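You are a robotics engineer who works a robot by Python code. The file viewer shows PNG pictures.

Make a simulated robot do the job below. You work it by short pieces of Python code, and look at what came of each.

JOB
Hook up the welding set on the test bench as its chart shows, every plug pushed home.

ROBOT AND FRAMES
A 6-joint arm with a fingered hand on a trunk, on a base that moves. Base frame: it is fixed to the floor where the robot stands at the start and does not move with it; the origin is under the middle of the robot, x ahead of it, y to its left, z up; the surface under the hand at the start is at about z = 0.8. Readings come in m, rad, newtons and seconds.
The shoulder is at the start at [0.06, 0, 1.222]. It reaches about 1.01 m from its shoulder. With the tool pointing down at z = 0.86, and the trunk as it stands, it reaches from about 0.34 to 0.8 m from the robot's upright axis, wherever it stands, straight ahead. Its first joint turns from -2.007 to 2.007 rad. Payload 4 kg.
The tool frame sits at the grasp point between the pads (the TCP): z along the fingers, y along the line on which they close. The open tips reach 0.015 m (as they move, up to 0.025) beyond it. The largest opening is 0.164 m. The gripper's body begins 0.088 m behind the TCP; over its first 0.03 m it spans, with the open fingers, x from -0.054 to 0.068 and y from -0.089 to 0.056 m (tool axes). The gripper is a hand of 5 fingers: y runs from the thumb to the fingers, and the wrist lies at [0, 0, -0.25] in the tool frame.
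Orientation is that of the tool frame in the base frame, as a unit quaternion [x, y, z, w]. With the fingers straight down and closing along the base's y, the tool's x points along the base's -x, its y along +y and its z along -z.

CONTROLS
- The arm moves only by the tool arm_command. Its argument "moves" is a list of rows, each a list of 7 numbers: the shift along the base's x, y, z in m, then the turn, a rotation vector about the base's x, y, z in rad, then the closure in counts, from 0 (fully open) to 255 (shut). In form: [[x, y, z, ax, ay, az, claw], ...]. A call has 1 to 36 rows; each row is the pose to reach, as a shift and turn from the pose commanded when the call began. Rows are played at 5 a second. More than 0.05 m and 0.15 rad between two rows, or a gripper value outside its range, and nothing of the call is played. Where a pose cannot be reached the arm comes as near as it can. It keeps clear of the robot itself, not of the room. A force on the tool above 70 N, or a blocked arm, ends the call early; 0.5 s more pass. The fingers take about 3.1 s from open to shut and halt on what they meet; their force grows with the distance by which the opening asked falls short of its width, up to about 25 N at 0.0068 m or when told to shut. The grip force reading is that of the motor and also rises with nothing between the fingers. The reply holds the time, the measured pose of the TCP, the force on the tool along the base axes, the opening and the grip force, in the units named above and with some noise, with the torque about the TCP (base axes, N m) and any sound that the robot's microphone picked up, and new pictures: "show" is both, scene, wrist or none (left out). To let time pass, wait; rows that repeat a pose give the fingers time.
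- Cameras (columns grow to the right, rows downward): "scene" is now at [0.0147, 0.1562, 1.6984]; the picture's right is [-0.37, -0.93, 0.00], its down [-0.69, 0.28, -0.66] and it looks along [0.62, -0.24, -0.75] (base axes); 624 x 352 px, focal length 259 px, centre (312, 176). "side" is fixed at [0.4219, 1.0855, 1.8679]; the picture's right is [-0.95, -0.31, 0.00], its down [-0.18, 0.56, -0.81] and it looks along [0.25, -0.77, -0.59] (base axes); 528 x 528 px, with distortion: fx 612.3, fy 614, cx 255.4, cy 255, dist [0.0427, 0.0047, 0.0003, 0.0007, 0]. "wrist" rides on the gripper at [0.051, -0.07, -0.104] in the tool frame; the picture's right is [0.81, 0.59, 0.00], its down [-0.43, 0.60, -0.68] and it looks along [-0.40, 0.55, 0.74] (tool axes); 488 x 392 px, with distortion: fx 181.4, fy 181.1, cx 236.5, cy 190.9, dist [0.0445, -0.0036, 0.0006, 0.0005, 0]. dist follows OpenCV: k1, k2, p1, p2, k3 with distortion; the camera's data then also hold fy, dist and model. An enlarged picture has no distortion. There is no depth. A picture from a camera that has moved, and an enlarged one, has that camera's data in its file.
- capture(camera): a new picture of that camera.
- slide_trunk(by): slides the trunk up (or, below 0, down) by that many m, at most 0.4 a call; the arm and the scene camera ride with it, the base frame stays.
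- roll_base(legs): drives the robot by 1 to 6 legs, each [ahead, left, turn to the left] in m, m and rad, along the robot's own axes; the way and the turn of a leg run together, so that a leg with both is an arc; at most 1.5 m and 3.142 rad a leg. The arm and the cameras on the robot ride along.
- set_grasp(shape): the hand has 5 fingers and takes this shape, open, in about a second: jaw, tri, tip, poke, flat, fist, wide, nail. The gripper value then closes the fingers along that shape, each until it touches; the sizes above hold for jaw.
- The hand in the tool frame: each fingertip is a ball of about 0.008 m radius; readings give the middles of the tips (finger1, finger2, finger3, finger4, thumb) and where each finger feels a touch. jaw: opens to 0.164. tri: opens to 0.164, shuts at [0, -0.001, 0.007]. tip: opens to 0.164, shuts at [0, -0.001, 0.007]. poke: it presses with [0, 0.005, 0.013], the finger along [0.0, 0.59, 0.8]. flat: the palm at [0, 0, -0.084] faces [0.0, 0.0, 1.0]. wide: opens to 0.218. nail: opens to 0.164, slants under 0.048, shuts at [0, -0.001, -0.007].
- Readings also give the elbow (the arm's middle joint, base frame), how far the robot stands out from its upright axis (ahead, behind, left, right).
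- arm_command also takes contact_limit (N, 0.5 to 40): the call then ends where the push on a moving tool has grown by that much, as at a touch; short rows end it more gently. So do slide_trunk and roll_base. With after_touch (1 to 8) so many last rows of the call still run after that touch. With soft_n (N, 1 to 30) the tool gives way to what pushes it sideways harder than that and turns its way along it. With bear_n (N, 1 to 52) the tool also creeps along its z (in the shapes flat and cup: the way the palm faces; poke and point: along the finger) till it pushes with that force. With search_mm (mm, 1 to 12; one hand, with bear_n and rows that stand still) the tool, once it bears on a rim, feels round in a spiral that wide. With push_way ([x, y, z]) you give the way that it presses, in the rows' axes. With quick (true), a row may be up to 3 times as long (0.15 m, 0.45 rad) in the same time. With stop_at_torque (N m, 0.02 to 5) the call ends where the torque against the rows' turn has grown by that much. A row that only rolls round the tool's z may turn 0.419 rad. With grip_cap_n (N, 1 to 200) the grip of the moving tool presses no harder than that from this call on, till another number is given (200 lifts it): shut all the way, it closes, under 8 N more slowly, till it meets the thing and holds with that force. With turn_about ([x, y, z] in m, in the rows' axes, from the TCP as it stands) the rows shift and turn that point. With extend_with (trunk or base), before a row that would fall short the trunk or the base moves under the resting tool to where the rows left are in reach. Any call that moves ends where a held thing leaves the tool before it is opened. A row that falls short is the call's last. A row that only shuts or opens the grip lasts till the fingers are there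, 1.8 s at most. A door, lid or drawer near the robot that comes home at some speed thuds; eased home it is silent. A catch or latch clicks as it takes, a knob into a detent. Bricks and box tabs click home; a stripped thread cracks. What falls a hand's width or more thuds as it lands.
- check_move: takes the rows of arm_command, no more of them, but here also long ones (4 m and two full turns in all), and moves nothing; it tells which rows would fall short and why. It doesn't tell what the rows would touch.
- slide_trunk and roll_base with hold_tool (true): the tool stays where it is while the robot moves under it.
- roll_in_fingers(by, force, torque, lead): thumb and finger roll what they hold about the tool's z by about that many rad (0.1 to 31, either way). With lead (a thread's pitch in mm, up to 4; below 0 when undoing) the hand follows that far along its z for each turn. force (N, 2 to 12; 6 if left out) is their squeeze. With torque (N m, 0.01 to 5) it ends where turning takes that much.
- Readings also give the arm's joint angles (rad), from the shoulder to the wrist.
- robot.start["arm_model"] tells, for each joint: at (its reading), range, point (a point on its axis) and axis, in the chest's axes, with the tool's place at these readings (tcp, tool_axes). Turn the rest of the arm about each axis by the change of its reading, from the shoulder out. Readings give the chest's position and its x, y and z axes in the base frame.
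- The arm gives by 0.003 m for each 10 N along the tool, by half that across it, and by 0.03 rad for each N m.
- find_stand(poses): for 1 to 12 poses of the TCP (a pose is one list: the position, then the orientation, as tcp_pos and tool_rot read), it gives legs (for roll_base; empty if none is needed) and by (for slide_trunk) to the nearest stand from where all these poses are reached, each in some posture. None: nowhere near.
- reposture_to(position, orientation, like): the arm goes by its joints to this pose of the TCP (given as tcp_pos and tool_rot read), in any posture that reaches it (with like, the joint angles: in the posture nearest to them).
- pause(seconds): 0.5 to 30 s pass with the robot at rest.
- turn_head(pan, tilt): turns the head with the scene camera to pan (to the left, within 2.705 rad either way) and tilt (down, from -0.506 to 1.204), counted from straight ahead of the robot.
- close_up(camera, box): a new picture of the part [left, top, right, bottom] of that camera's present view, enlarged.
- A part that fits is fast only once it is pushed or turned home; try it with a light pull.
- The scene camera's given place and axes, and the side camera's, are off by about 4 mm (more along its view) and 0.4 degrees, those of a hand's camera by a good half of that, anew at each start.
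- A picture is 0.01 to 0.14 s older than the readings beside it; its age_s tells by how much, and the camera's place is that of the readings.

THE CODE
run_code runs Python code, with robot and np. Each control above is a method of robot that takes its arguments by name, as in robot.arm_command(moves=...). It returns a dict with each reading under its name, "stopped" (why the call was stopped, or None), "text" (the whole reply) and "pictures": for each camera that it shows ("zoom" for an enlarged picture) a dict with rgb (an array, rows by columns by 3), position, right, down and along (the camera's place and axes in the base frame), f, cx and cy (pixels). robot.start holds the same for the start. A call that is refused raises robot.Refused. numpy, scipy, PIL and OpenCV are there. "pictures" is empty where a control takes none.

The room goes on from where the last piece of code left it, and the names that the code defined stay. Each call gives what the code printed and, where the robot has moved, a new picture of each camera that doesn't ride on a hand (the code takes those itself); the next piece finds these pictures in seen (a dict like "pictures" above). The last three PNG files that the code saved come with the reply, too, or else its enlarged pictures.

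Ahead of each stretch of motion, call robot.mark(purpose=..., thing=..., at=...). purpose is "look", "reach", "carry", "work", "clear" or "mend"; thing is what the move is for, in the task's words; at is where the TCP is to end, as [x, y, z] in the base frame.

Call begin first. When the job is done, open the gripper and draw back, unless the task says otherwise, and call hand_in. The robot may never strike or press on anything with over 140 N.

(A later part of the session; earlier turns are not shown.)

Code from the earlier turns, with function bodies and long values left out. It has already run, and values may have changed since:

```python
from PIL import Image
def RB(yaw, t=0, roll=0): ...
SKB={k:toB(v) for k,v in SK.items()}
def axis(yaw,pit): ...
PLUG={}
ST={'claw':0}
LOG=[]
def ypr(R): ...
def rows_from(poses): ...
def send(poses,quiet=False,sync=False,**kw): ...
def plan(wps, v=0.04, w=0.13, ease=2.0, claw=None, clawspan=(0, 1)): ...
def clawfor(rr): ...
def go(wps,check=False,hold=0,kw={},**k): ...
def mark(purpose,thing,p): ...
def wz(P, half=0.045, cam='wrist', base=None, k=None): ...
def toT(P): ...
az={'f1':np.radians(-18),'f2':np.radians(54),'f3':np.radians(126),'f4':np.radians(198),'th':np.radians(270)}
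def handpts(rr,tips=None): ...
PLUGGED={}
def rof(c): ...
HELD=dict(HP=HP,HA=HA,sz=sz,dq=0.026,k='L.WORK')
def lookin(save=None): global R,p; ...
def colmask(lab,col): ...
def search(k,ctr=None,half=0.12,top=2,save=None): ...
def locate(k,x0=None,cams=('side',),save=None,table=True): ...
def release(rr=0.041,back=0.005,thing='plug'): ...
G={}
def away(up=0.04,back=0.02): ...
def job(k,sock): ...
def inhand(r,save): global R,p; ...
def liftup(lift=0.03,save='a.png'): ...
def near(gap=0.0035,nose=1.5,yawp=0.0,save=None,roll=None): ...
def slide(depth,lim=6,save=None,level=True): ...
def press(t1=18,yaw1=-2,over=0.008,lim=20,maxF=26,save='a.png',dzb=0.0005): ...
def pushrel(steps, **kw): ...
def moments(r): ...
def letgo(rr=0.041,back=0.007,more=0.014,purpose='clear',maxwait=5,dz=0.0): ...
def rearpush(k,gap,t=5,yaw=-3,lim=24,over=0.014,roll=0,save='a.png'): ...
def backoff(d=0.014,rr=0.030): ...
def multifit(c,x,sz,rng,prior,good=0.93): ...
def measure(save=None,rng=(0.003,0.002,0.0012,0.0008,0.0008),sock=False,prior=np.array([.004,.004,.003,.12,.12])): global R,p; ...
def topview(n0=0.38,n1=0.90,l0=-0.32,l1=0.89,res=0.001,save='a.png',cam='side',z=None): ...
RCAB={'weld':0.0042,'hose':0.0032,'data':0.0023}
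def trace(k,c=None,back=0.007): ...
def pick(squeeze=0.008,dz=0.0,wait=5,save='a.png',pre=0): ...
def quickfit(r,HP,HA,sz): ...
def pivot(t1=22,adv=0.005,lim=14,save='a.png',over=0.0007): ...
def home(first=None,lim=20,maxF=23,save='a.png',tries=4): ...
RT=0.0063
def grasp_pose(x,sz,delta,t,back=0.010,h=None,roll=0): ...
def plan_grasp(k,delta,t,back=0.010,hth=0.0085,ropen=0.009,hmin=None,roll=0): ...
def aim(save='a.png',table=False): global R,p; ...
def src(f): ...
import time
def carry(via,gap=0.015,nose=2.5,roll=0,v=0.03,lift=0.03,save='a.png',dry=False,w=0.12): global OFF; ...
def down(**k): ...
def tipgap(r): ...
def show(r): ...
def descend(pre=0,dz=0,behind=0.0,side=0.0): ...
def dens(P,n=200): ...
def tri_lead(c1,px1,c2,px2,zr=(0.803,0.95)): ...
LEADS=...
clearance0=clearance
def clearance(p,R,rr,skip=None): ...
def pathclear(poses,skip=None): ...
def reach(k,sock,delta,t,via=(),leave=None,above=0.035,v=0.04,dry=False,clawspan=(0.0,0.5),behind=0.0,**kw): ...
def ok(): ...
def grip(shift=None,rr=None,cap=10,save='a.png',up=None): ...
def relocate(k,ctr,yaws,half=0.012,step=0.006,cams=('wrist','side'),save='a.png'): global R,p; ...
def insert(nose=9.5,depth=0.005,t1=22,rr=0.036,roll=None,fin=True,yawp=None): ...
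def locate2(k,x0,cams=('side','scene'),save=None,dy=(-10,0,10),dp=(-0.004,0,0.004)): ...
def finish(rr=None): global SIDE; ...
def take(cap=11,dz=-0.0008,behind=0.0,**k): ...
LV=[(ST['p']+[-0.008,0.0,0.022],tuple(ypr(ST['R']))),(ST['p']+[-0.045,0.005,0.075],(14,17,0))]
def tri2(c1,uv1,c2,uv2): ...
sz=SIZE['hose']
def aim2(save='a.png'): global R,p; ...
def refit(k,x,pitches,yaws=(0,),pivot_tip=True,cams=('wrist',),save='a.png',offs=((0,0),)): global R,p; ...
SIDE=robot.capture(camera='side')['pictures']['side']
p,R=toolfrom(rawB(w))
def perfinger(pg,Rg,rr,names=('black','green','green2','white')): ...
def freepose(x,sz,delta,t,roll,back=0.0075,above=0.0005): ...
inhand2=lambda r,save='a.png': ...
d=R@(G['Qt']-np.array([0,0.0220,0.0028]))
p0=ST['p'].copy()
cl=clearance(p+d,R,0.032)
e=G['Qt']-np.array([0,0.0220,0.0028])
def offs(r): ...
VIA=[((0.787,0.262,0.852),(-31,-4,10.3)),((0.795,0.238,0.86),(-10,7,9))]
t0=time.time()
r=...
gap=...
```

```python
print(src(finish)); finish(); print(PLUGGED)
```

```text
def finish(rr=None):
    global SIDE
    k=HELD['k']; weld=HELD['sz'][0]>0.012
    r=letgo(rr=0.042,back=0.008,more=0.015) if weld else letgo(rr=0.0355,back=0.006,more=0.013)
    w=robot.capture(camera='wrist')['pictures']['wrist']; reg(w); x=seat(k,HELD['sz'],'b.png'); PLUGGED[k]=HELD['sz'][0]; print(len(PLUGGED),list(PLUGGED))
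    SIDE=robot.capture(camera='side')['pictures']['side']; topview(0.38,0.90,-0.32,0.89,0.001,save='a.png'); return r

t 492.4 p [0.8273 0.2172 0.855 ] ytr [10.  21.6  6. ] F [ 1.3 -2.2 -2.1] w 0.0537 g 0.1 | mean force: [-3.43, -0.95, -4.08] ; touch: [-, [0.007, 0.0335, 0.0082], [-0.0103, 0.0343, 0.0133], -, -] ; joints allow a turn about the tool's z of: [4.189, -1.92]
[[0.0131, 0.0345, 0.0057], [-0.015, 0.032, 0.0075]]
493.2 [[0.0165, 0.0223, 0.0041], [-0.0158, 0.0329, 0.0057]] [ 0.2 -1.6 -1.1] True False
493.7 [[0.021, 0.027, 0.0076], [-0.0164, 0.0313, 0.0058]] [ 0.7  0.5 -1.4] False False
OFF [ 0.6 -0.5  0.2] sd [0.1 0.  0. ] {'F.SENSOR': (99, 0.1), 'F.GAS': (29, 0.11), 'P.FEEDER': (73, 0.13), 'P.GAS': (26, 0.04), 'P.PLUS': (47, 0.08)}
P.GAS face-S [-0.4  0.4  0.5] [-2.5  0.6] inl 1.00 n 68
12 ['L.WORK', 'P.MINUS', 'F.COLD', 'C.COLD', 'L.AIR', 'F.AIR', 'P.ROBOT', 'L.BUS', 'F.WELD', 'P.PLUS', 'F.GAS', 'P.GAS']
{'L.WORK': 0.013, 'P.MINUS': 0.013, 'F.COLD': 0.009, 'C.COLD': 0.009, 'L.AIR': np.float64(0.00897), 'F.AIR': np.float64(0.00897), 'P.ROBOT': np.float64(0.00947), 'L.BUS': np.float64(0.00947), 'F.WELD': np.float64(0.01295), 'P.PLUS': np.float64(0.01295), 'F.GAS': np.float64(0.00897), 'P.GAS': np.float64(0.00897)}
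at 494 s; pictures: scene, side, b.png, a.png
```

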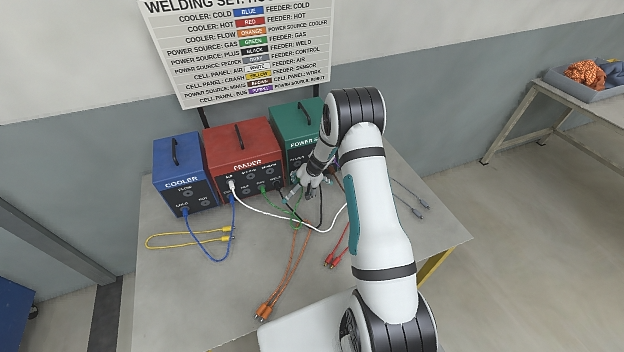

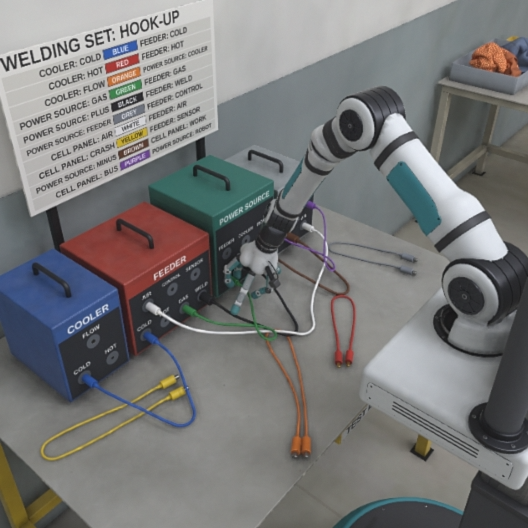

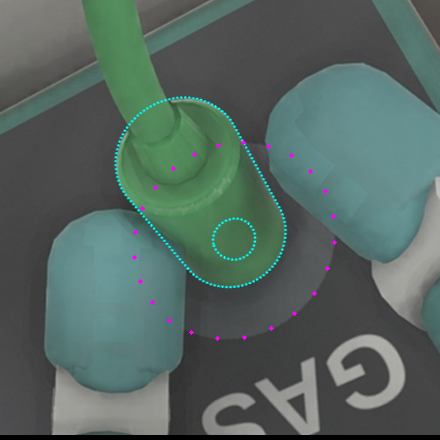

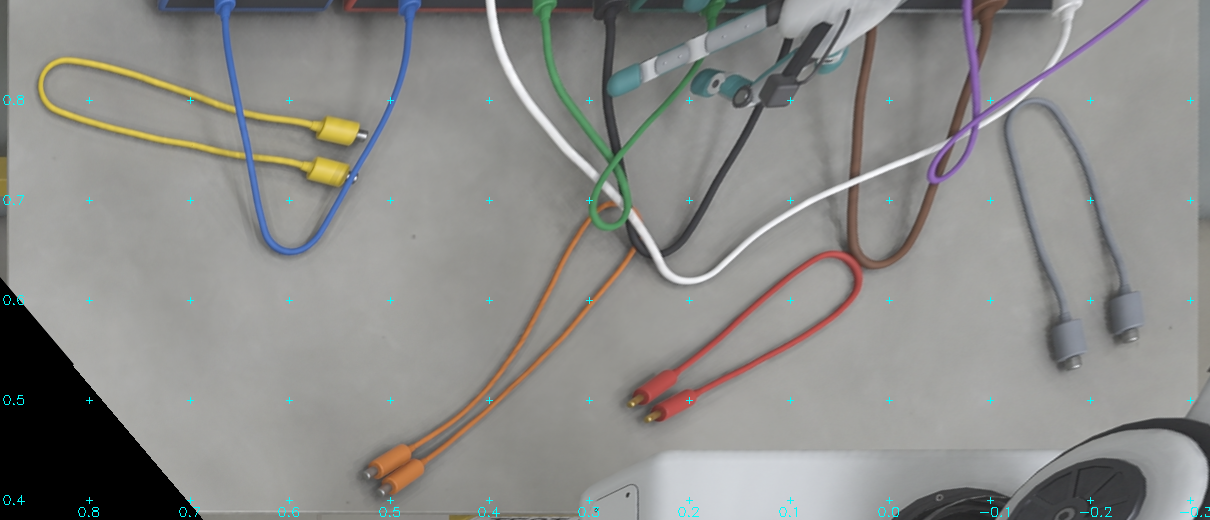

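```python
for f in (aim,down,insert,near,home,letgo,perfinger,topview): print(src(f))
print({k:np.round(v,3).tolist() for k,v in LEADS.items()})
```

```text
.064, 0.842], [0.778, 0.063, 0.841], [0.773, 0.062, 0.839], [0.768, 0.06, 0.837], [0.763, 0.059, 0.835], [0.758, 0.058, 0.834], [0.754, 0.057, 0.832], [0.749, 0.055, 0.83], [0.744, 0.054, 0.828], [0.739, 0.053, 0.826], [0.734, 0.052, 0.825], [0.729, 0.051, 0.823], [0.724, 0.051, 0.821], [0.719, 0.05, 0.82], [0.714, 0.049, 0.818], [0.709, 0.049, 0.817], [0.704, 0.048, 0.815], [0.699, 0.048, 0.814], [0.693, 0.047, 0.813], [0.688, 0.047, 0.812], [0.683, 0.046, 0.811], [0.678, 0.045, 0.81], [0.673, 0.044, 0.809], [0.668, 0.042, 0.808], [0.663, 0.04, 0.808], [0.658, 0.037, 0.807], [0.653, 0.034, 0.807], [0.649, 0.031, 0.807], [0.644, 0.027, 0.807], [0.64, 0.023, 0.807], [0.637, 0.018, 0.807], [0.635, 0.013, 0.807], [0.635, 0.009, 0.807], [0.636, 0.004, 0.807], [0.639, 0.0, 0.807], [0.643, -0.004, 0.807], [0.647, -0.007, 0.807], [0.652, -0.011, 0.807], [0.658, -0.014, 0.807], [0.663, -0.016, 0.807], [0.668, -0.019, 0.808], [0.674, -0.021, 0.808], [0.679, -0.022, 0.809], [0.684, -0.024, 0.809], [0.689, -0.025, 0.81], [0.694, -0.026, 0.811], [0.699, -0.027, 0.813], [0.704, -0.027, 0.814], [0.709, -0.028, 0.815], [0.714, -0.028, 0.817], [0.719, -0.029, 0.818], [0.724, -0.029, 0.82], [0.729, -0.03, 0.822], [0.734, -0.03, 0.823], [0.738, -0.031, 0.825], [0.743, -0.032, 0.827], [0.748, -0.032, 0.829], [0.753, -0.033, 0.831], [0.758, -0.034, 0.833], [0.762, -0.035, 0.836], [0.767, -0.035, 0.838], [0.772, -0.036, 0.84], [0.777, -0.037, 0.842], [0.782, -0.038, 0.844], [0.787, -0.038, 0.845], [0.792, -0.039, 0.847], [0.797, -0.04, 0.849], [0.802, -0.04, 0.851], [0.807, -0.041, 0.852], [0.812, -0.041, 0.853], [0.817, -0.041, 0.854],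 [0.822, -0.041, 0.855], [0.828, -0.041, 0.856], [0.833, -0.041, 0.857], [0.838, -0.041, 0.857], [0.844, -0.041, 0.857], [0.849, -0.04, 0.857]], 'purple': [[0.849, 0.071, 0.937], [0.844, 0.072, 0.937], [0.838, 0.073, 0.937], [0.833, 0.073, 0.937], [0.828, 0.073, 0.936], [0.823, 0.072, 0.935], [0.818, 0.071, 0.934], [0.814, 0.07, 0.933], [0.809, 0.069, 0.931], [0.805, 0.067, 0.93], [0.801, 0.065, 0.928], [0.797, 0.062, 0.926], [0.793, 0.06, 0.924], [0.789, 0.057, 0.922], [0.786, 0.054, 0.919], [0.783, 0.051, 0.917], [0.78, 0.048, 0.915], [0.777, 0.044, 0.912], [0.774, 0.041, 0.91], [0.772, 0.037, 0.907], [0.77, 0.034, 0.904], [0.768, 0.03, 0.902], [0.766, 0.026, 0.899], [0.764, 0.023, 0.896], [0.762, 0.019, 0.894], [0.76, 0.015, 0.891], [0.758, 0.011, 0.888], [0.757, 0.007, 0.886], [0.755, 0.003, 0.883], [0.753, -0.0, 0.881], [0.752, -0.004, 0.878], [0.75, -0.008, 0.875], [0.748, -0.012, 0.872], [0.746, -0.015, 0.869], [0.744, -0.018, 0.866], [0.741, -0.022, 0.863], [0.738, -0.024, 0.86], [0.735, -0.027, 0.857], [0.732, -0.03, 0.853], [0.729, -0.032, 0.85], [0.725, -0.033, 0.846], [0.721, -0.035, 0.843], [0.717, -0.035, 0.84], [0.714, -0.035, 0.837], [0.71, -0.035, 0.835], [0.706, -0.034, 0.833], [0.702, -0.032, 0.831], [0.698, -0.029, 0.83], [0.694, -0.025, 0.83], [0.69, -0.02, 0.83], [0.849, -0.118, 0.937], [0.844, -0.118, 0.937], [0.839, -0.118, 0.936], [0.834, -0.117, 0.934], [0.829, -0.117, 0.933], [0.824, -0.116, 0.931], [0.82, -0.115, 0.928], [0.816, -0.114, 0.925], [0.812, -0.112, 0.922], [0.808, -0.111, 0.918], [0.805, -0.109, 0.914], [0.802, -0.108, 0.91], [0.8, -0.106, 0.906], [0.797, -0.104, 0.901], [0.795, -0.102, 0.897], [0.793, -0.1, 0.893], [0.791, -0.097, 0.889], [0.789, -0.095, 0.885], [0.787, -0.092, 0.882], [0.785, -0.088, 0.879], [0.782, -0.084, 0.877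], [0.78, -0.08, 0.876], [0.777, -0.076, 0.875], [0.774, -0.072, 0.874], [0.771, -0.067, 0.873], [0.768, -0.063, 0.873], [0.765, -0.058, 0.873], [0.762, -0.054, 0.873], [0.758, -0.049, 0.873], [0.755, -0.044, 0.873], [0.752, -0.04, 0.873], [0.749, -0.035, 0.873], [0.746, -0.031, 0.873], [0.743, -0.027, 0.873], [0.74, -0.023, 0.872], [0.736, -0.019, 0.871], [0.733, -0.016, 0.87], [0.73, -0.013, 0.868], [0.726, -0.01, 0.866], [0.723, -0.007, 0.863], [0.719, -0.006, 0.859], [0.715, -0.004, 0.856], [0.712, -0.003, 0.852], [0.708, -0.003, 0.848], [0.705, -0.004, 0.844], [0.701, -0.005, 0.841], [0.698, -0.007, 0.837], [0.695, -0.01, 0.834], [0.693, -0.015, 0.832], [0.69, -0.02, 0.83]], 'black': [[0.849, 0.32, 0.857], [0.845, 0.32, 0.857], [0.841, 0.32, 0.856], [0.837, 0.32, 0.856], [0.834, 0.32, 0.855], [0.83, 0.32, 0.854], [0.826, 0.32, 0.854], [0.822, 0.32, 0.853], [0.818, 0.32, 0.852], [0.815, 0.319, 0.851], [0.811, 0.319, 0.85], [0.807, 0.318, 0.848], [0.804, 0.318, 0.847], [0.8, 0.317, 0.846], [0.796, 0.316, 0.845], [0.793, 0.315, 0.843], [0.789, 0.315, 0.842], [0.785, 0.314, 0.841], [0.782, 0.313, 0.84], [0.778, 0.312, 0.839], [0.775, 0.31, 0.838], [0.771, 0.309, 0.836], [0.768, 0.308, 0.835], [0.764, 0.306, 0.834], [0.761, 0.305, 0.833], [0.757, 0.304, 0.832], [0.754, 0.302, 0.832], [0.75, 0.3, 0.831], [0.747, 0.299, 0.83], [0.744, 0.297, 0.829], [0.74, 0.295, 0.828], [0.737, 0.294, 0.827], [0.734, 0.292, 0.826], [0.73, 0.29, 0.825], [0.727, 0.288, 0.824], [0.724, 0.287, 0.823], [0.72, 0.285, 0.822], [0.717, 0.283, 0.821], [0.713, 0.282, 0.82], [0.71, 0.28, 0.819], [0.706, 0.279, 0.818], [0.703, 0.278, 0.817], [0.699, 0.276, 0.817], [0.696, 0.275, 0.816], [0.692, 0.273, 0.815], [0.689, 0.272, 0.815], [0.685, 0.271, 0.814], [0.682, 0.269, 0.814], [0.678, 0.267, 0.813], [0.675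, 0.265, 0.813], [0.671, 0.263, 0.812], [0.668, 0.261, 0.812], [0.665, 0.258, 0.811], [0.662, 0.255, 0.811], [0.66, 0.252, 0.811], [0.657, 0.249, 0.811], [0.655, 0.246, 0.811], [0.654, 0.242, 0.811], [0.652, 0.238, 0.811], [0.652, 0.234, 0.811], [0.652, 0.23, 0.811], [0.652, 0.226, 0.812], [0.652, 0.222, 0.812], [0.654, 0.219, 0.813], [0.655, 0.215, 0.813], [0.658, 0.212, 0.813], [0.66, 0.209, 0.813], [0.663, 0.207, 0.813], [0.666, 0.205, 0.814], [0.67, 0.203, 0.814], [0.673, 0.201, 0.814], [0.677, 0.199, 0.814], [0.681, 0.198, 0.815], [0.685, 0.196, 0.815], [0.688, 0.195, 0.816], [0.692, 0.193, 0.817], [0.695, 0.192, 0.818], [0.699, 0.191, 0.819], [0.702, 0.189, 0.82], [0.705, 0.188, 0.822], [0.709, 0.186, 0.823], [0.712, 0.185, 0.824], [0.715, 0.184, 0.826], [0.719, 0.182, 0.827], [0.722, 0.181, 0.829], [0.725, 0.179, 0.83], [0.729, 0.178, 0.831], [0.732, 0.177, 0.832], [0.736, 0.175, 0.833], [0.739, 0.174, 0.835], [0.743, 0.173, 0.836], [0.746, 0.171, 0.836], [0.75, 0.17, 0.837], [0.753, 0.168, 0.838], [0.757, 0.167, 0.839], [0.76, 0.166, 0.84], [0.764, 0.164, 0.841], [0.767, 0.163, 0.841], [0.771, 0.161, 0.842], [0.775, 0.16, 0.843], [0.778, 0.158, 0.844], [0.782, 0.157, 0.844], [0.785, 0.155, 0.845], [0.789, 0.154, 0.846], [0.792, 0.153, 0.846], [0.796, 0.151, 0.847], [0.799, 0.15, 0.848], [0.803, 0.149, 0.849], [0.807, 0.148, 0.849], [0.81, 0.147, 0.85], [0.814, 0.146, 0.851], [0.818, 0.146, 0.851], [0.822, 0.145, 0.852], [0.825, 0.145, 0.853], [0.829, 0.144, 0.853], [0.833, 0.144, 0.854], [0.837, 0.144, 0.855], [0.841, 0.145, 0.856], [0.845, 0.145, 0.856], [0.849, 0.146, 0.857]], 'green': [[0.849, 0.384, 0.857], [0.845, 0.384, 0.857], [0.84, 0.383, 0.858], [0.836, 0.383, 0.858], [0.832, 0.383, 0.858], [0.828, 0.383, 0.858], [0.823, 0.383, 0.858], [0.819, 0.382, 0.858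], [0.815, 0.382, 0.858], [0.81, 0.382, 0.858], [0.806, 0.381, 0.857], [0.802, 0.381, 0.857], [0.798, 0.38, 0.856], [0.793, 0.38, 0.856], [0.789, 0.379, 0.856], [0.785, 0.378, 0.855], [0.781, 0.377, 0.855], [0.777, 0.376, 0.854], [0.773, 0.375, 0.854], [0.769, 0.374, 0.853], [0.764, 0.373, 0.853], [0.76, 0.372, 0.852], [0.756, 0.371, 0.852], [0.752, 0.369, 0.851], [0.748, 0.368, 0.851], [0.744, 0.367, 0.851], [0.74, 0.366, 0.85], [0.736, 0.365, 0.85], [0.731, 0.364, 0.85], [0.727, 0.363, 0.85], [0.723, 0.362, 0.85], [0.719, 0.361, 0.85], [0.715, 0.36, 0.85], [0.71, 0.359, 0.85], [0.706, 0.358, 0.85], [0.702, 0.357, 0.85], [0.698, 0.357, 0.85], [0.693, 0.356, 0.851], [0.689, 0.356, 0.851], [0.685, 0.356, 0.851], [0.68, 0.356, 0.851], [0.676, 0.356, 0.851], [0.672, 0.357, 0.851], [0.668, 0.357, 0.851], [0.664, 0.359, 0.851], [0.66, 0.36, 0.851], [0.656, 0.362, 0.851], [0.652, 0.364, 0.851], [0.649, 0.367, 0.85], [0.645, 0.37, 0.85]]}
at 494 s; pictures: none, as the robot has not moved
```

```python
ims=[locate2('yellow1',[.7635,.538,-102.5]),locate2('yellow2',[.722,.548,-104])]
Image.fromarray(np.vstack(ims)).save('a.png')
trace('yellow1'); trace('yellow2')
c1=wz(np.array([0.75,0.60,0.82]),0.16,'side',base=SIDE); c2=wz(np.array([0.75,0.60,0.82]),0.16,'scene')
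Image.fromarray(c1['rgb']).resize((900,900),Image.LANCZOS).save('b.png'); Image.fromarray(c2['rgb']).resize((1248,704),Image.LANCZOS).save('c.png')
print(np.round(LEADS['blue'][::5],3)); print(RCAB)
```

```text
yellow1 [0.7635 0.5381 0.812 ] [-102.5   -0. ] inl 0.92 n 232
yellow2 [0.7222 0.548  0.812 ] [-104.3   -0.1] inl 0.87 n 230
lead offset (left +) behind Q: {22: 0.8, 32: 1.6, 42: 1.8, 52: 1.8, 62: 2.2, 72: 3.0, 82: 4.9}
lead offset (left +) behind Q: {22: 0.7, 32: 1.3, 42: 1.3, 52: 1.0, 62: 0.9, 72: 0.0, 82: -0.6}
[[0.849 0.512 0.857]
 [0.822 0.511 0.854]
 [0.798 0.515 0.847]
 [0.775 0.522 0.839]
 [0.752 0.532 0.83 ]
 [0.729 0.542 0.821]
 [0.704 0.55  0.814]
 [0.68  0.56  0.809]
 [0.659 0.576 0.808]
 [0.65  0.6   0.81 ]
 [0.665 0.621 0.81 ]
 [0.688 0.637 0.811]
 [0.712 0.648 0.816]
 [0.734 0.658 0.823]
 [0.757 0.668 0.832]
 [0.779 0.678 0.842]
 [0.802 0.686 0.851]
 [0.827 0.69  0.856]]
{'weld': 0.0042, 'hose': 0.0032, 'data': 0.0023}
at 494 s; pictures: a.png, b.png, c.png
```

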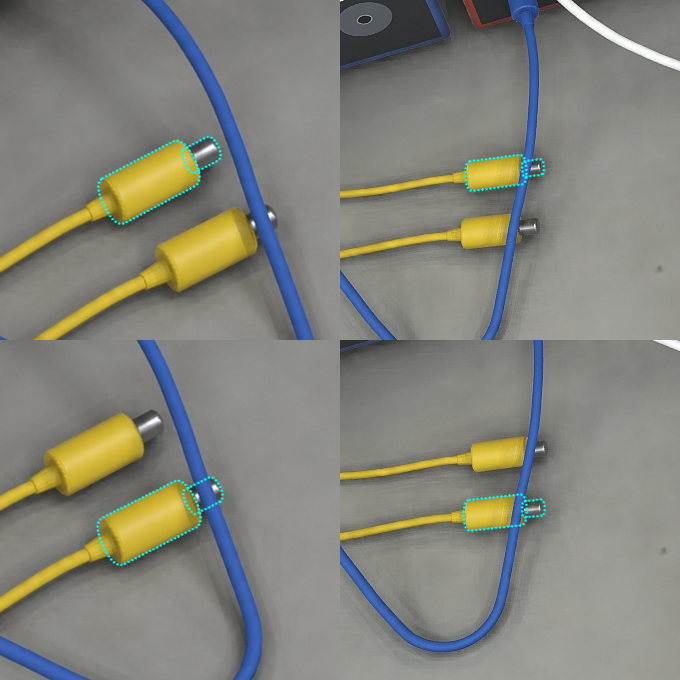

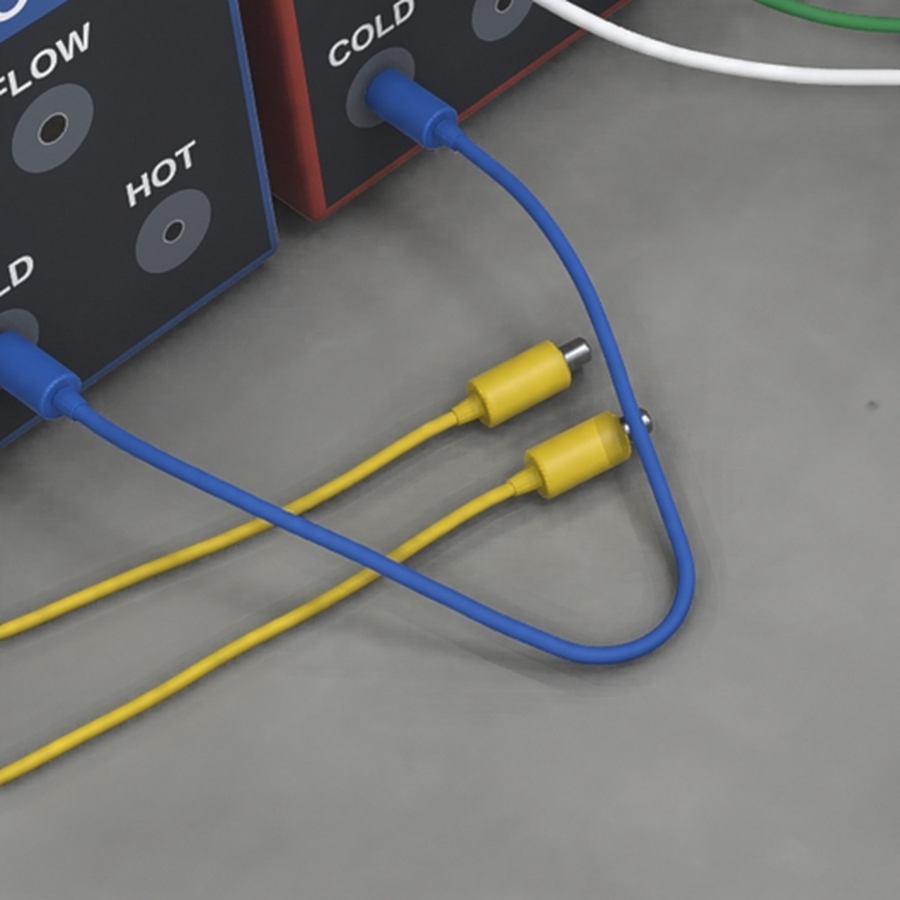

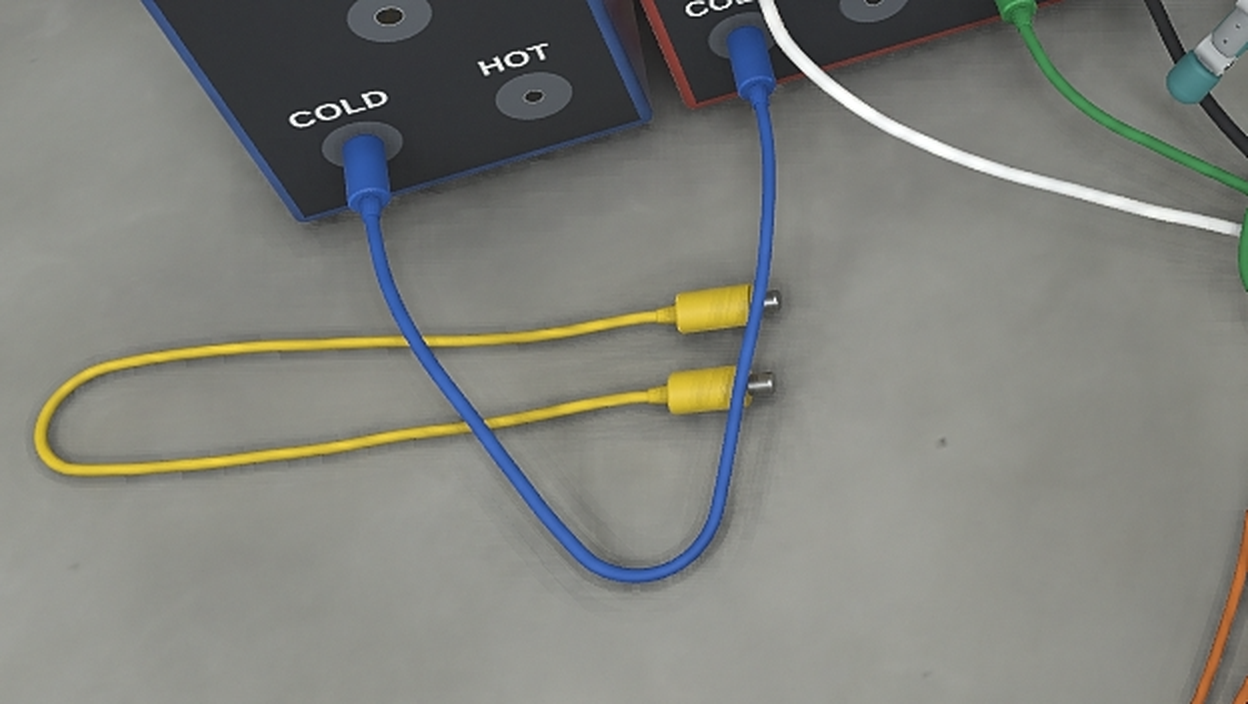

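```python
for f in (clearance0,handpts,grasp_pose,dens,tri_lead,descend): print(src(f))
print(az,RT,LOG[-1]['fingertips'])
for k in('yellow1','yellow2'):
  for dl in(-13,13):
    for roll in(0,5,-5):
        pg,eg=plan_grasp(k,dl,0,back=0.008,ropen=0.007,roll=roll); print('   ',k,dl,roll,{a:round(float(b)*1000) for a,b in clearance(pg,RB(*eg),G['ro']).items() if b<0.03})
```

```text
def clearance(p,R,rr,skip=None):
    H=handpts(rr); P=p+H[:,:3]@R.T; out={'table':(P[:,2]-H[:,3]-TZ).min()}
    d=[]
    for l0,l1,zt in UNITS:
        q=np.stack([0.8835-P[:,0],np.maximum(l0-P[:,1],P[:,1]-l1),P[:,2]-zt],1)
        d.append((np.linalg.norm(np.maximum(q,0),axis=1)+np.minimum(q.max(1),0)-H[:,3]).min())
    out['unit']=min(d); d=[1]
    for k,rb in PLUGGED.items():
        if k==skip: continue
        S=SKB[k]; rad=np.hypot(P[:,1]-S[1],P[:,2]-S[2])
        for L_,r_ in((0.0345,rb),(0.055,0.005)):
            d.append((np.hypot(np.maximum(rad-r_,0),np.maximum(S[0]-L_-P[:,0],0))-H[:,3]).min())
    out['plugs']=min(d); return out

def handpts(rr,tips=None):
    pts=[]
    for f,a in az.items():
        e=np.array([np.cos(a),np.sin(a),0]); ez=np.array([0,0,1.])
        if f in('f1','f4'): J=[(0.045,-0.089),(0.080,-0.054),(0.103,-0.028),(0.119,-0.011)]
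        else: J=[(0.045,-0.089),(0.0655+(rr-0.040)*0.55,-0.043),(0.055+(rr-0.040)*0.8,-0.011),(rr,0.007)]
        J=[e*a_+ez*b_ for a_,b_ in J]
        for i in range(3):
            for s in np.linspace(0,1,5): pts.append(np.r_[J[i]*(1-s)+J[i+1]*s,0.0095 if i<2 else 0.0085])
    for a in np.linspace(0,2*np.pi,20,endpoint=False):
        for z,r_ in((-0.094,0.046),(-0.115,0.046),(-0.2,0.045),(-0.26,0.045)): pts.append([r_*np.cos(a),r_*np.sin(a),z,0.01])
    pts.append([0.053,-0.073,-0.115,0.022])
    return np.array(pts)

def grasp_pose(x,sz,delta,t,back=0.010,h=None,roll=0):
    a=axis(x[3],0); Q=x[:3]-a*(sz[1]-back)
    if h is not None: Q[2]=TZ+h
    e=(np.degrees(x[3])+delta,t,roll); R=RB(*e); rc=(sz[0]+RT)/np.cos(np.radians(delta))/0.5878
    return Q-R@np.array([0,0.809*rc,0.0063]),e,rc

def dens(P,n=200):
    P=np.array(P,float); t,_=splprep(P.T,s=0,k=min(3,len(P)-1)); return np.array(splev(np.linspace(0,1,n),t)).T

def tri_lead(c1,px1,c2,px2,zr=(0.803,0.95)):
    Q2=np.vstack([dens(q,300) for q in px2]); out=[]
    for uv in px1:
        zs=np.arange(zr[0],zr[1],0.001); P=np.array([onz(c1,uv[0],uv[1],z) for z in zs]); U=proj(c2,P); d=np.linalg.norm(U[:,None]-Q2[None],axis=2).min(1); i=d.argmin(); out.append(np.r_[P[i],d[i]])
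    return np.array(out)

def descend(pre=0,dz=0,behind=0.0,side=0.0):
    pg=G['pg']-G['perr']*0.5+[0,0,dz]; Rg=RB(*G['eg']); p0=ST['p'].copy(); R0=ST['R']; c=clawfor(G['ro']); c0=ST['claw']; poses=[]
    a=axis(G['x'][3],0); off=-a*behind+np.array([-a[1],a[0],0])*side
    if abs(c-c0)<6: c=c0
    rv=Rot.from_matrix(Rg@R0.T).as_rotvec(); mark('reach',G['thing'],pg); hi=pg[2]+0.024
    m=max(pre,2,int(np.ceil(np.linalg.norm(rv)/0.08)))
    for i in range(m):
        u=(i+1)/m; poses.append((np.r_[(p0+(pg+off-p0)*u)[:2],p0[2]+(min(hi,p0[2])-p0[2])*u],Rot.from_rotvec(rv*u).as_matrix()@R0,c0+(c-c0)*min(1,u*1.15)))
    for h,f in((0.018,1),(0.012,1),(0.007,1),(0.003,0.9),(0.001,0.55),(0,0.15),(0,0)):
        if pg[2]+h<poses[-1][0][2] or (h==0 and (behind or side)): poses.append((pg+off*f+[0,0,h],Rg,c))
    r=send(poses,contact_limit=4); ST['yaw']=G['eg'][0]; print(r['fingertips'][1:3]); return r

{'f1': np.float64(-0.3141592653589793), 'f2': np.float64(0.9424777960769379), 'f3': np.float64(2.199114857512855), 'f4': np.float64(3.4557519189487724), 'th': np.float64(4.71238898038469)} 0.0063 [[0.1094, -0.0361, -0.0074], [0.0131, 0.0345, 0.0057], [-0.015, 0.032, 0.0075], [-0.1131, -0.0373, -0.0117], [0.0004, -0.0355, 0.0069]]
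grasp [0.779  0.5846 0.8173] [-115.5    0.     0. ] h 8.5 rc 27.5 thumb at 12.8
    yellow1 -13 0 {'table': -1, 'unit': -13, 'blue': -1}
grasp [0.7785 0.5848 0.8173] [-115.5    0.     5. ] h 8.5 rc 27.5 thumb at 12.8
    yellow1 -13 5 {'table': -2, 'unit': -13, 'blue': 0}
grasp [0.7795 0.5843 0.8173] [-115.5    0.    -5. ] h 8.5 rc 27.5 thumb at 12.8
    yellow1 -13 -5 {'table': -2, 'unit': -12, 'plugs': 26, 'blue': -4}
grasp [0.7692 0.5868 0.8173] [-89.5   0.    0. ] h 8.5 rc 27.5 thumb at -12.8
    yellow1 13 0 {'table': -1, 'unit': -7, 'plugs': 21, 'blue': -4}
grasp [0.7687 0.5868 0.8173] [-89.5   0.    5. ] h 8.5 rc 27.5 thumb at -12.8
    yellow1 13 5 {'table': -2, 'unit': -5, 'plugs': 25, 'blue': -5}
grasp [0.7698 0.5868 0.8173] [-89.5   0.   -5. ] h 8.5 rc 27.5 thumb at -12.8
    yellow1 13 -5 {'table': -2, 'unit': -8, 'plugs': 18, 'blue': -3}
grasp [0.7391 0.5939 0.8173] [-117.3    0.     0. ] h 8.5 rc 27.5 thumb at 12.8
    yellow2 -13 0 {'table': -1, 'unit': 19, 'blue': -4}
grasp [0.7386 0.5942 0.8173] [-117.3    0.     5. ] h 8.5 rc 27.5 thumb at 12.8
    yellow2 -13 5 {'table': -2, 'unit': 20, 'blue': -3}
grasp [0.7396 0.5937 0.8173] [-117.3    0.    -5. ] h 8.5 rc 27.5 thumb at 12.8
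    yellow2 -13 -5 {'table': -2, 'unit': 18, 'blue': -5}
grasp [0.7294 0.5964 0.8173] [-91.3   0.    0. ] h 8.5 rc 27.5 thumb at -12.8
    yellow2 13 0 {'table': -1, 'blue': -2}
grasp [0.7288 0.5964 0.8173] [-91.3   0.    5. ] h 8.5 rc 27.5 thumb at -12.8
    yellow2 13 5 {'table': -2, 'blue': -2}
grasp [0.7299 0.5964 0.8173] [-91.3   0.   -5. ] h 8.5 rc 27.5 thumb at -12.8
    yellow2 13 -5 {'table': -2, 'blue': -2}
at 494 s; pictures: none, as the robot has not moved
```

```python
LEADS['green']=dens([(0.849,0.384,0.857),(0.80,0.375,0.855),(0.74,0.315,0.85),(0.69,0.29,0.85),(0.675,0.31,0.85),(0.70,0.325,0.855),(0.74,0.305,0.86),(0.79,0.25,0.857),(0.849,0.221,0.857)],100)
LEADS.pop('green2',None); print(list(LEADS), LV, ST['p'], ST['yaw'], rof(ST['claw']))
x2,sz2=PLUG['yellow2']; x1,sz1=PLUG['yellow1']
def gapto(k,P):
    x,sz=PLUG[k]; a=axis(*x[3:]); s=np.clip((P-x[:3])@a,-sz[1],0); return np.linalg.norm(P-(x[:3]+a*s))-sz[0]
for dl in(16,18,20,22):
    for roll in(0,4):
        pg,eg=plan_grasp('yellow1',dl,0,back=0.0105,ropen=0.007,roll=roll); a=axis(x1[3],0); pg=pg-0.002*np.array([-a[1],a[0],0]); Rg=RB(*eg)
        tips=[pg+Rg@np.array([G['ro']*np.cos(az[f]),G['ro']*np.sin(az[f]),0.007]) for f in('f2','f3')]
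        print('   ',dl,roll,{a:round(float(b)*1000,1) for a,b in clearance(pg,Rg,G['ro']).items() if b<0.03},perfinger(pg,Rg,G['ro'],('blue',)),'y1',[round((gapto('yellow1',t)-0.008)*1000,1) for t in tips],'y2',round((gapto('yellow2',tips[1])-0.008)*1000,1))
```

```text
['white', 'blue', 'brown', 'purple', 'black', 'green'] [(array([0.8253, 0.3813, 0.8806]), (np.float64(10.394151530462887), np.float64(23.60000000000001), np.float64(1.2722218725854067e-14))), (array([0.7883, 0.3863, 0.9336]), (14, 17, 0))] [0.8297 0.217  0.8574] 10.513775431392116 0.0355
grasp [0.7675 0.5846 0.8173] [-86.5   0.    0. ] h 8.5 rc 27.9 thumb at -15.8
    16 0 {'table': -0.7, 'unit': -1.3, 'plugs': 22.2, 'blue': -7.3} {'f3': {'blue': -7}, 'f4': {'blue': 7}} y1 [np.float64(1.9), np.float64(2.8)] y2 4.6
grasp [0.7671 0.5846 0.8173] [-86.5   0.    4. ] h 8.5 rc 27.9 thumb at -15.8
    16 4 {'table': -2.1, 'unit': 0.2, 'plugs': 25.1, 'blue': -8.4} {'f3': {'blue': -9}, 'f4': {'blue': 0}} y1 [np.float64(1.8), np.float64(2.8)] y2 4.8
grasp [0.7667 0.5848 0.8173] [-84.5   0.    0. ] h 8.5 rc 28.2 thumb at -17.9
    18 0 {'table': -0.7, 'unit': 1.1, 'plugs': 22.5, 'blue': -7.9} {'f3': {'blue': -8}, 'f4': {'blue': 7}} y1 [np.float64(2.0), np.float64(2.5)] y2 4.8
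grasp [0.7663 0.5847 0.8173] [-84.5   0.    4. ] h 8.5 rc 28.2 thumb at -17.9
    18 4 {'table': -2.1, 'unit': 2.6, 'plugs': 25.2, 'blue': -9.4} {'f3': {'blue': -10}, 'f4': {'blue': 0}} y1 [np.float64(2.0), np.float64(2.6)] y2 5.1
grasp [0.7659 0.5849 0.8173] [-82.5   0.    0. ] h 8.5 rc 28.6 thumb at -20.1
    20 0 {'table': -0.7, 'unit': 3.6, 'plugs': 22.9, 'blue': -8.3} {'f3': {'blue': -9}, 'f4': {'blue': 7}} y1 [np.float64(2.2), np.float64(2.3)] y2 5.1
grasp [0.7654 0.5849 0.8173] [-82.5   0.    4. ] h 8.5 rc 28.6 thumb at -20.1
    20 4 {'table': -2.2, 'unit': 5.1, 'plugs': 25.4, 'blue': -10.2} {'f3': {'blue': -10}, 'f4': {'blue': -1}} y1 [np.float64(2.1), np.float64(2.4)] y2 5.3
grasp [0.765  0.5851 0.8173] [-80.5   0.    0. ] h 8.5 rc 28.9 thumb at -22.2
    22 0 {'table': -0.7, 'unit': 6.3, 'plugs': 23.5, 'blue': -8.5} {'f3': {'blue': -9}, 'f4': {'blue': 7}} y1 [np.float64(2.3), np.float64(2.1)] y2 5.3
grasp [0.7646 0.5851 0.8173] [-80.5   0.    4. ] h 8.5 rc 28.9 thumb at -22.2
    22 4 {'table': -2.2, 'unit': 7.8, 'plugs': 25.7, 'blue': -10.8} {'f3': {'blue': -11}, 'f4': {'blue': 0}} y1 [np.float64(2.2), np.float64(2.2)] y2 5.6
at 494 s; pictures: none, as the robot has not moved
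```

```python
LV=[(ST['p']+[-0.005,0,0.024],(10.3,21.6,6)),(ST['p']+[-0.045,0.012,0.09],(5,15,3))]
VIA=[((0.735,0.40,0.972),(-35,5,0)),((0.745,0.575,0.925),(-78,0,0))]
reach('yellow1','F.SENSOR',19,0,via=VIA,leave=LV,back=0.0105,ropen=0.007,behind=0.008,dry=True)
```

```text
grasp [0.7663 0.5849 0.8173] [-83.5   0.    0. ] h 8.5 rc 28.4 thumb at -19.0
18 {'table': (34, 15), 'unit': (-1, 15), 'plugs': (30, 15), 'white': (31, 10), 'blue': (21, 15), 'purple': (36, 0)} at grasp {'table': (-1, 0), 'unit': (0, 0), 'plugs': (21, 0), 'blue': (-8, 0)}
at 494 s; pictures: scene, side
```

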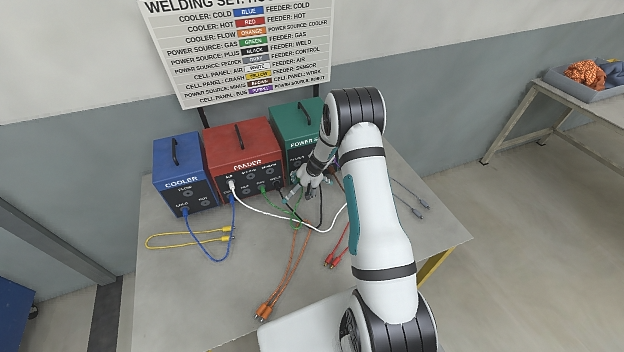

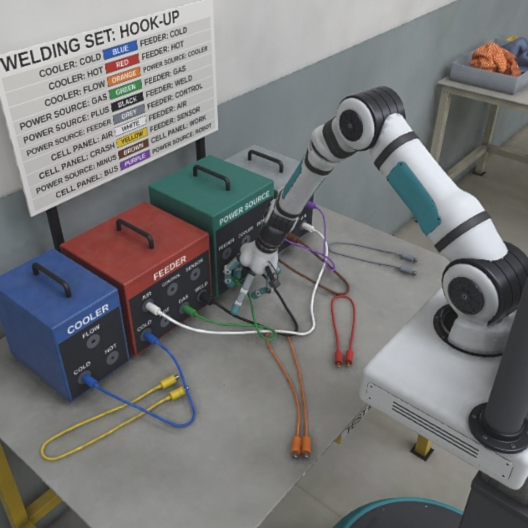

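```python
def reach(k,sock,delta,t,via=(),leave=None,above=0.035,v=0.04,dry=False,clawspan=(0.0,0.5),behind=0.0,off=(0,0,0),**kw):
    job(k,sock); pg,eg=plan_grasp(k,delta,t,**kw)
    if via: eg=(eg[0]+360*np.round((via[-1][1][0]-eg[0])/360),eg[1],eg[2]); G['eg']=eg
    ST['yaw']=ypr(ST['R'])[0] if abs(ST['yaw'])<170 else ST['yaw']
    wps=(away() if leave is None else leave)+[(np.array(a_,float),e_) for a_,e_ in via]+[(pg+[0,0,above]+off-axis(PLUG[k][0][3],0)*behind,eg)]
    poses,_=plan(wps,v=v,claw=clawfor(G['ro']),clawspan=clawspan); print(len(poses),pathclear(poses[2:]),'at grasp',pathclear([(pg,RB(*eg),poses[-1][2])]))
    t=robot.check_move(moves=rows_from(poses+[(pg,RB(*eg),poses[-1][2])]))['text']
    if not t.startswith('every row is in reach'): print(t); return None
    if dry: return
    mark('reach',G['thing'],pg); r=go(wps,v=v,claw=clawfor(G['ro']),clawspan=clawspan,hold=1); print(r['fingertips'][1:3]); aim(); return r
r=reach('yellow1','F.SENSOR',20,0,via=VIA,leave=LV,back=0.0105,ropen=0.007,behind=0.008,off=(-0.006,0,0))
print(r['fingertips'])
```

```text
grasp [0.7659 0.5849 0.8173] [-82.5   0.    0. ] h 8.5 rc 28.6 thumb at -20.1
18 {'table': (34, 15), 'unit': (6, 15), 'plugs': (28, 15), 'white': (31, 10), 'blue': (20, 15), 'purple': (36, 0)} at grasp {'table': (-1, 0), 'unit': (2, 0), 'plugs': (21, 0), 'blue': (-8, 0)}
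t 498.4 p [0.7601 0.5938 0.8524] ytr [-82.3   0.1   0. ] F [ 0.6  0.4 -0.3] w 0.0546 g 0.1 | joints allow a turn about the tool's z of: [1.047, -4.887]
[[0.0212, 0.0291, 0.0069], [-0.0212, 0.0291, 0.0067]]
aim yellow1 d [-0.   0.2 -0.9] [-0.1 -1.5] inl 0.95 n 96 track [-0.5  1.8 -0.4] [0.1 0.1 0.1]
[[0.1094, -0.0361, -0.0074], [0.0212, 0.0291, 0.0069], [-0.0212, 0.0291, 0.0067], [-0.1131, -0.0373, -0.0117], [0.0004, -0.0355, 0.0069]]
at 498 s; pictures: scene, side, a.png
```

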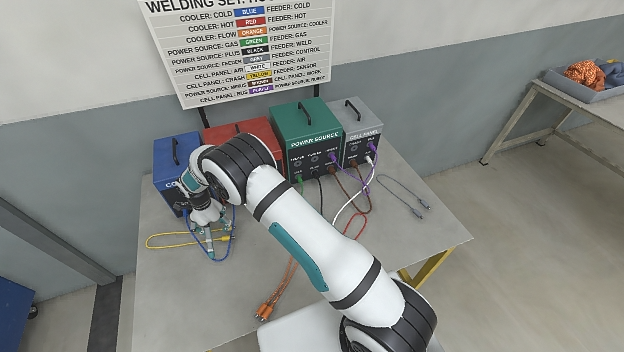

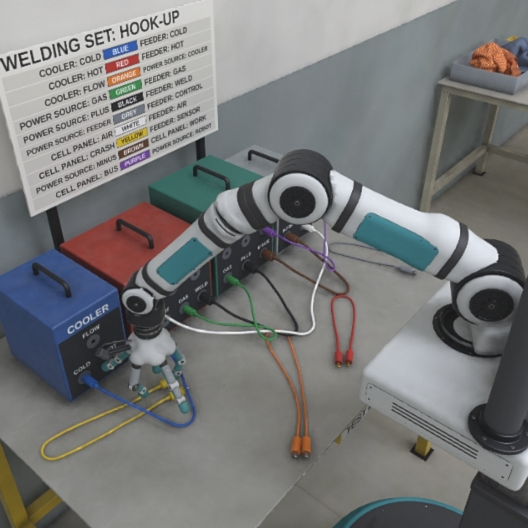

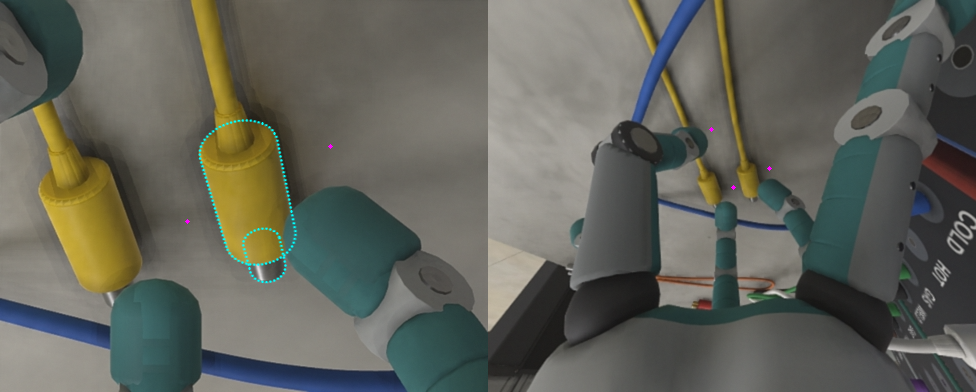

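```python
r=down(dz=-0.001,behind=0.008,side=-0.002); print(r['stopped'],r['fingertips']); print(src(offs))
```

```text
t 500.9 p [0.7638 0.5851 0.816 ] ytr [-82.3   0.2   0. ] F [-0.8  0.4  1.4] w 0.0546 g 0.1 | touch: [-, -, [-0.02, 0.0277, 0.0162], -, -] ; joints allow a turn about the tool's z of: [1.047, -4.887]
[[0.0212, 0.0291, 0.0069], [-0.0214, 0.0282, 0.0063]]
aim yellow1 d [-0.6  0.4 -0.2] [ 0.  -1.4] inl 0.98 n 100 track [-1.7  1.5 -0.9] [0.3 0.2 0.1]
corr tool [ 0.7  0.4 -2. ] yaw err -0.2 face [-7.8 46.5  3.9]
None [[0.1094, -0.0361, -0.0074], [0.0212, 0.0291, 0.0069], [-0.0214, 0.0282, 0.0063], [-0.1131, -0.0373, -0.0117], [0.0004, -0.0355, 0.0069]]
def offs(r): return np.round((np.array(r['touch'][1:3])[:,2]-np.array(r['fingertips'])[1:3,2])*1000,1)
at 501 s; pictures: scene, side, a.png
```

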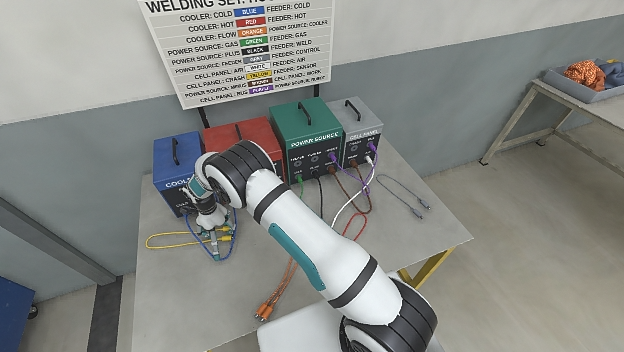

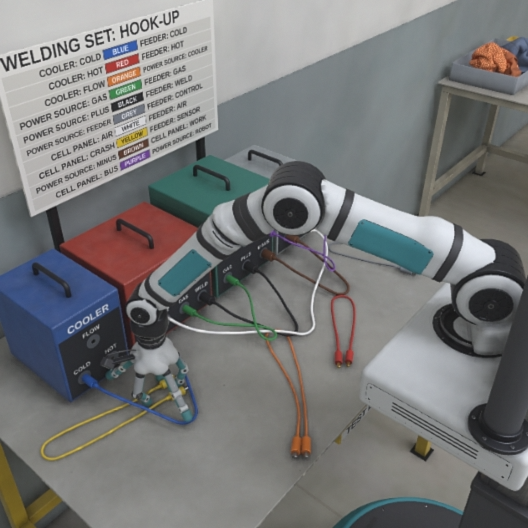

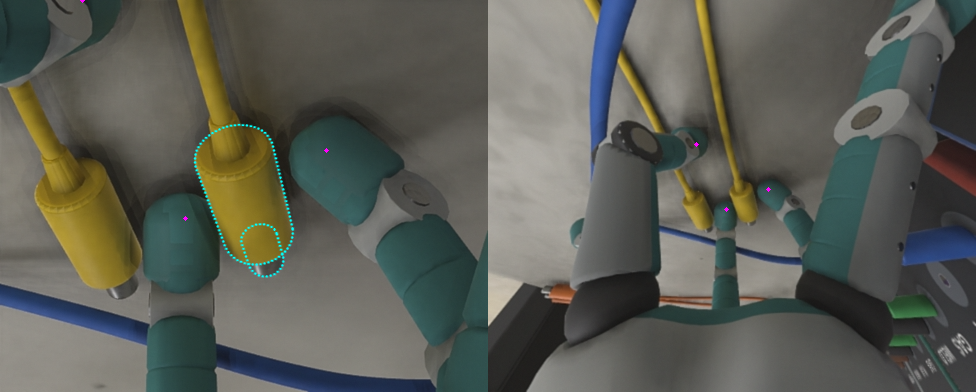

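```python
r=grip(shift=np.zeros(3),cap=11,rr=0.0228); print(offs(r))
```

```text
501.6 g 5.7 w 0.0351 gap 33.0 [[111.6, -35.9, -9.1], [16.3, 21.9, 6.7], [-16.7, 21.4, 7.0], [0.0, -25.7, 6.8]] [0, 1, 1, 0, 0] [ 0.3 -1.2  0.5]
   502.5 g 0.1 w 0.0288 gap 32.0 [[107.7, -34.5, -5.8], [16.4, 17.4, 7.0], [-15.6, 15.7, 6.5], [0.6, -22.2, 6.4]] [0, 1, 1, 0, 0] [-1.3  0.9  2.4]
   503.4 g 0.0 w 0.03 gap 31.6 [[110.8, -36.3, -9.1], [15.8, 19.3, 7.8], [-15.8, 20.7, 7.8], [-0.3, -26.1, 7.8]] [0, 1, 1, 0, 1] [-0.1  0.2  4.3]
   504.1 g 0.0 w 0.0306 gap 29.5 [[110.8, -36.3, -9.1], [14.3, 20.1, 7.4], [-15.2, 19.8, 7.0], [-0.4, -23.1, 7.4]] [0, 1, 1, 0, 0] [-0.2 -0.9  3. ]
hand [-4.8 44.   4.6] [-0.185  0.982  0.028] | inl 0.91 n 68 | yaw/pit [-93.   -1.3]
dq 24.5 Q [-0.3 20.   3.9]
axis below tips -3.3 tips from rear [ 8.  13.2]
[1.8 0.6]
at 504 s; pictures: scene, side, a.png
```

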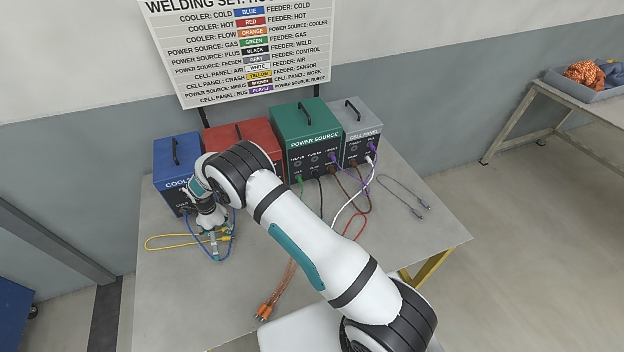

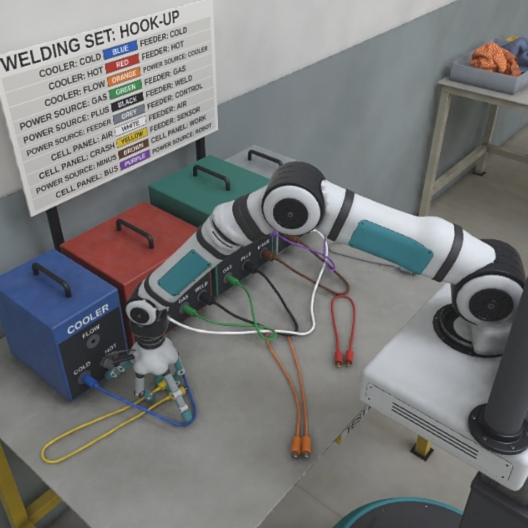

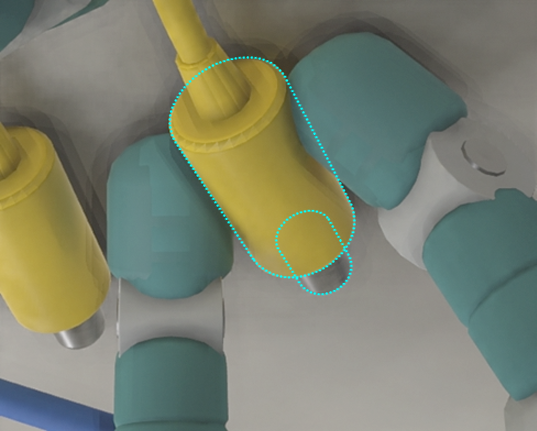

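```python
P0=ST['p'].copy()
VIA=[(P0+[-0.003,0.012,0.014],(-82.5,0,0)),(P0+[-0.016,0.006,0.066],(-76,1,0)),((0.748,0.49,0.955),(-42,5,0)),((0.775,0.365,0.962),(-2,9,0))]
carry(VIA,nose=10,gap=0.010,v=0.028,w=0.10,lift=0,dry=True)
```

```text
21 end [0.8184 0.3337 0.9304] [10.8 11.8  0. ] {'unit': (14, 17), 'plugs': (37, 0), 'white': (28, 6)}
at 504 s; pictures: scene, side
```

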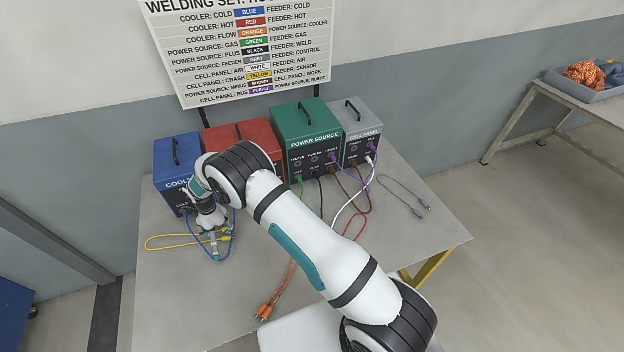

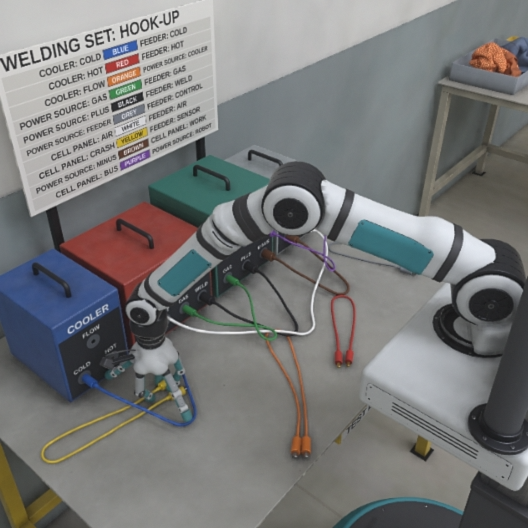

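```python
r=carry(VIA,nose=10,gap=0.010,v=0.025,w=0.10,lift=0,save='c.png'); print(offs(r))
SIDE=robot.capture(camera='side')['pictures']['side']; topview(0.55,0.90,0.1,0.89,0.0007,save='a.png')
```

```text
21 end [0.8184 0.3337 0.9304] [10.8 11.8  0. ] {'unit': (14, 17), 'plugs': (33, 0), 'white': (28, 6), 'blue': (39, 0)}
t 508.9 p [0.8169 0.3359 0.9288] ytr [10.6 11.7 -0.2] F [-0.1 -0.6  0.2] w 0.0291 g 0.0 | touch: [-, [0.0098, 0.0183, 0.0071], [-0.0102, 0.019, 0.0059], -, -] ; joints allow a turn about the tool's z of: [3.142, -2.793]
[[0.014, 0.0186, 0.0068], [-0.0149, 0.0195, 0.0073]]
hand [-3.8 42.3  3.9] [-0.157  0.987  0.031] | inl 0.96 n 50 | yaw/pit [1.5 9.8]
OFF [0.2 0.5 0.8] sd [0.1 0.  0.1] {'F.AIR': (28, 0.09), 'F.SENSOR': (79, 0.15), 'F.HOT': (54, 0.1), 'F.GAS': (66, 0.06), 'F.WELD': (18, 0.07), 'P.FEEDER': (33, 0.17), 'P.GAS': (33, 0.17)}
   -> tip-S [-13.9   1.9  -1.9]
dq 23.5
[ 0.3 -1.4]
at 510 s; pictures: scene, side, c.png, a.png
```

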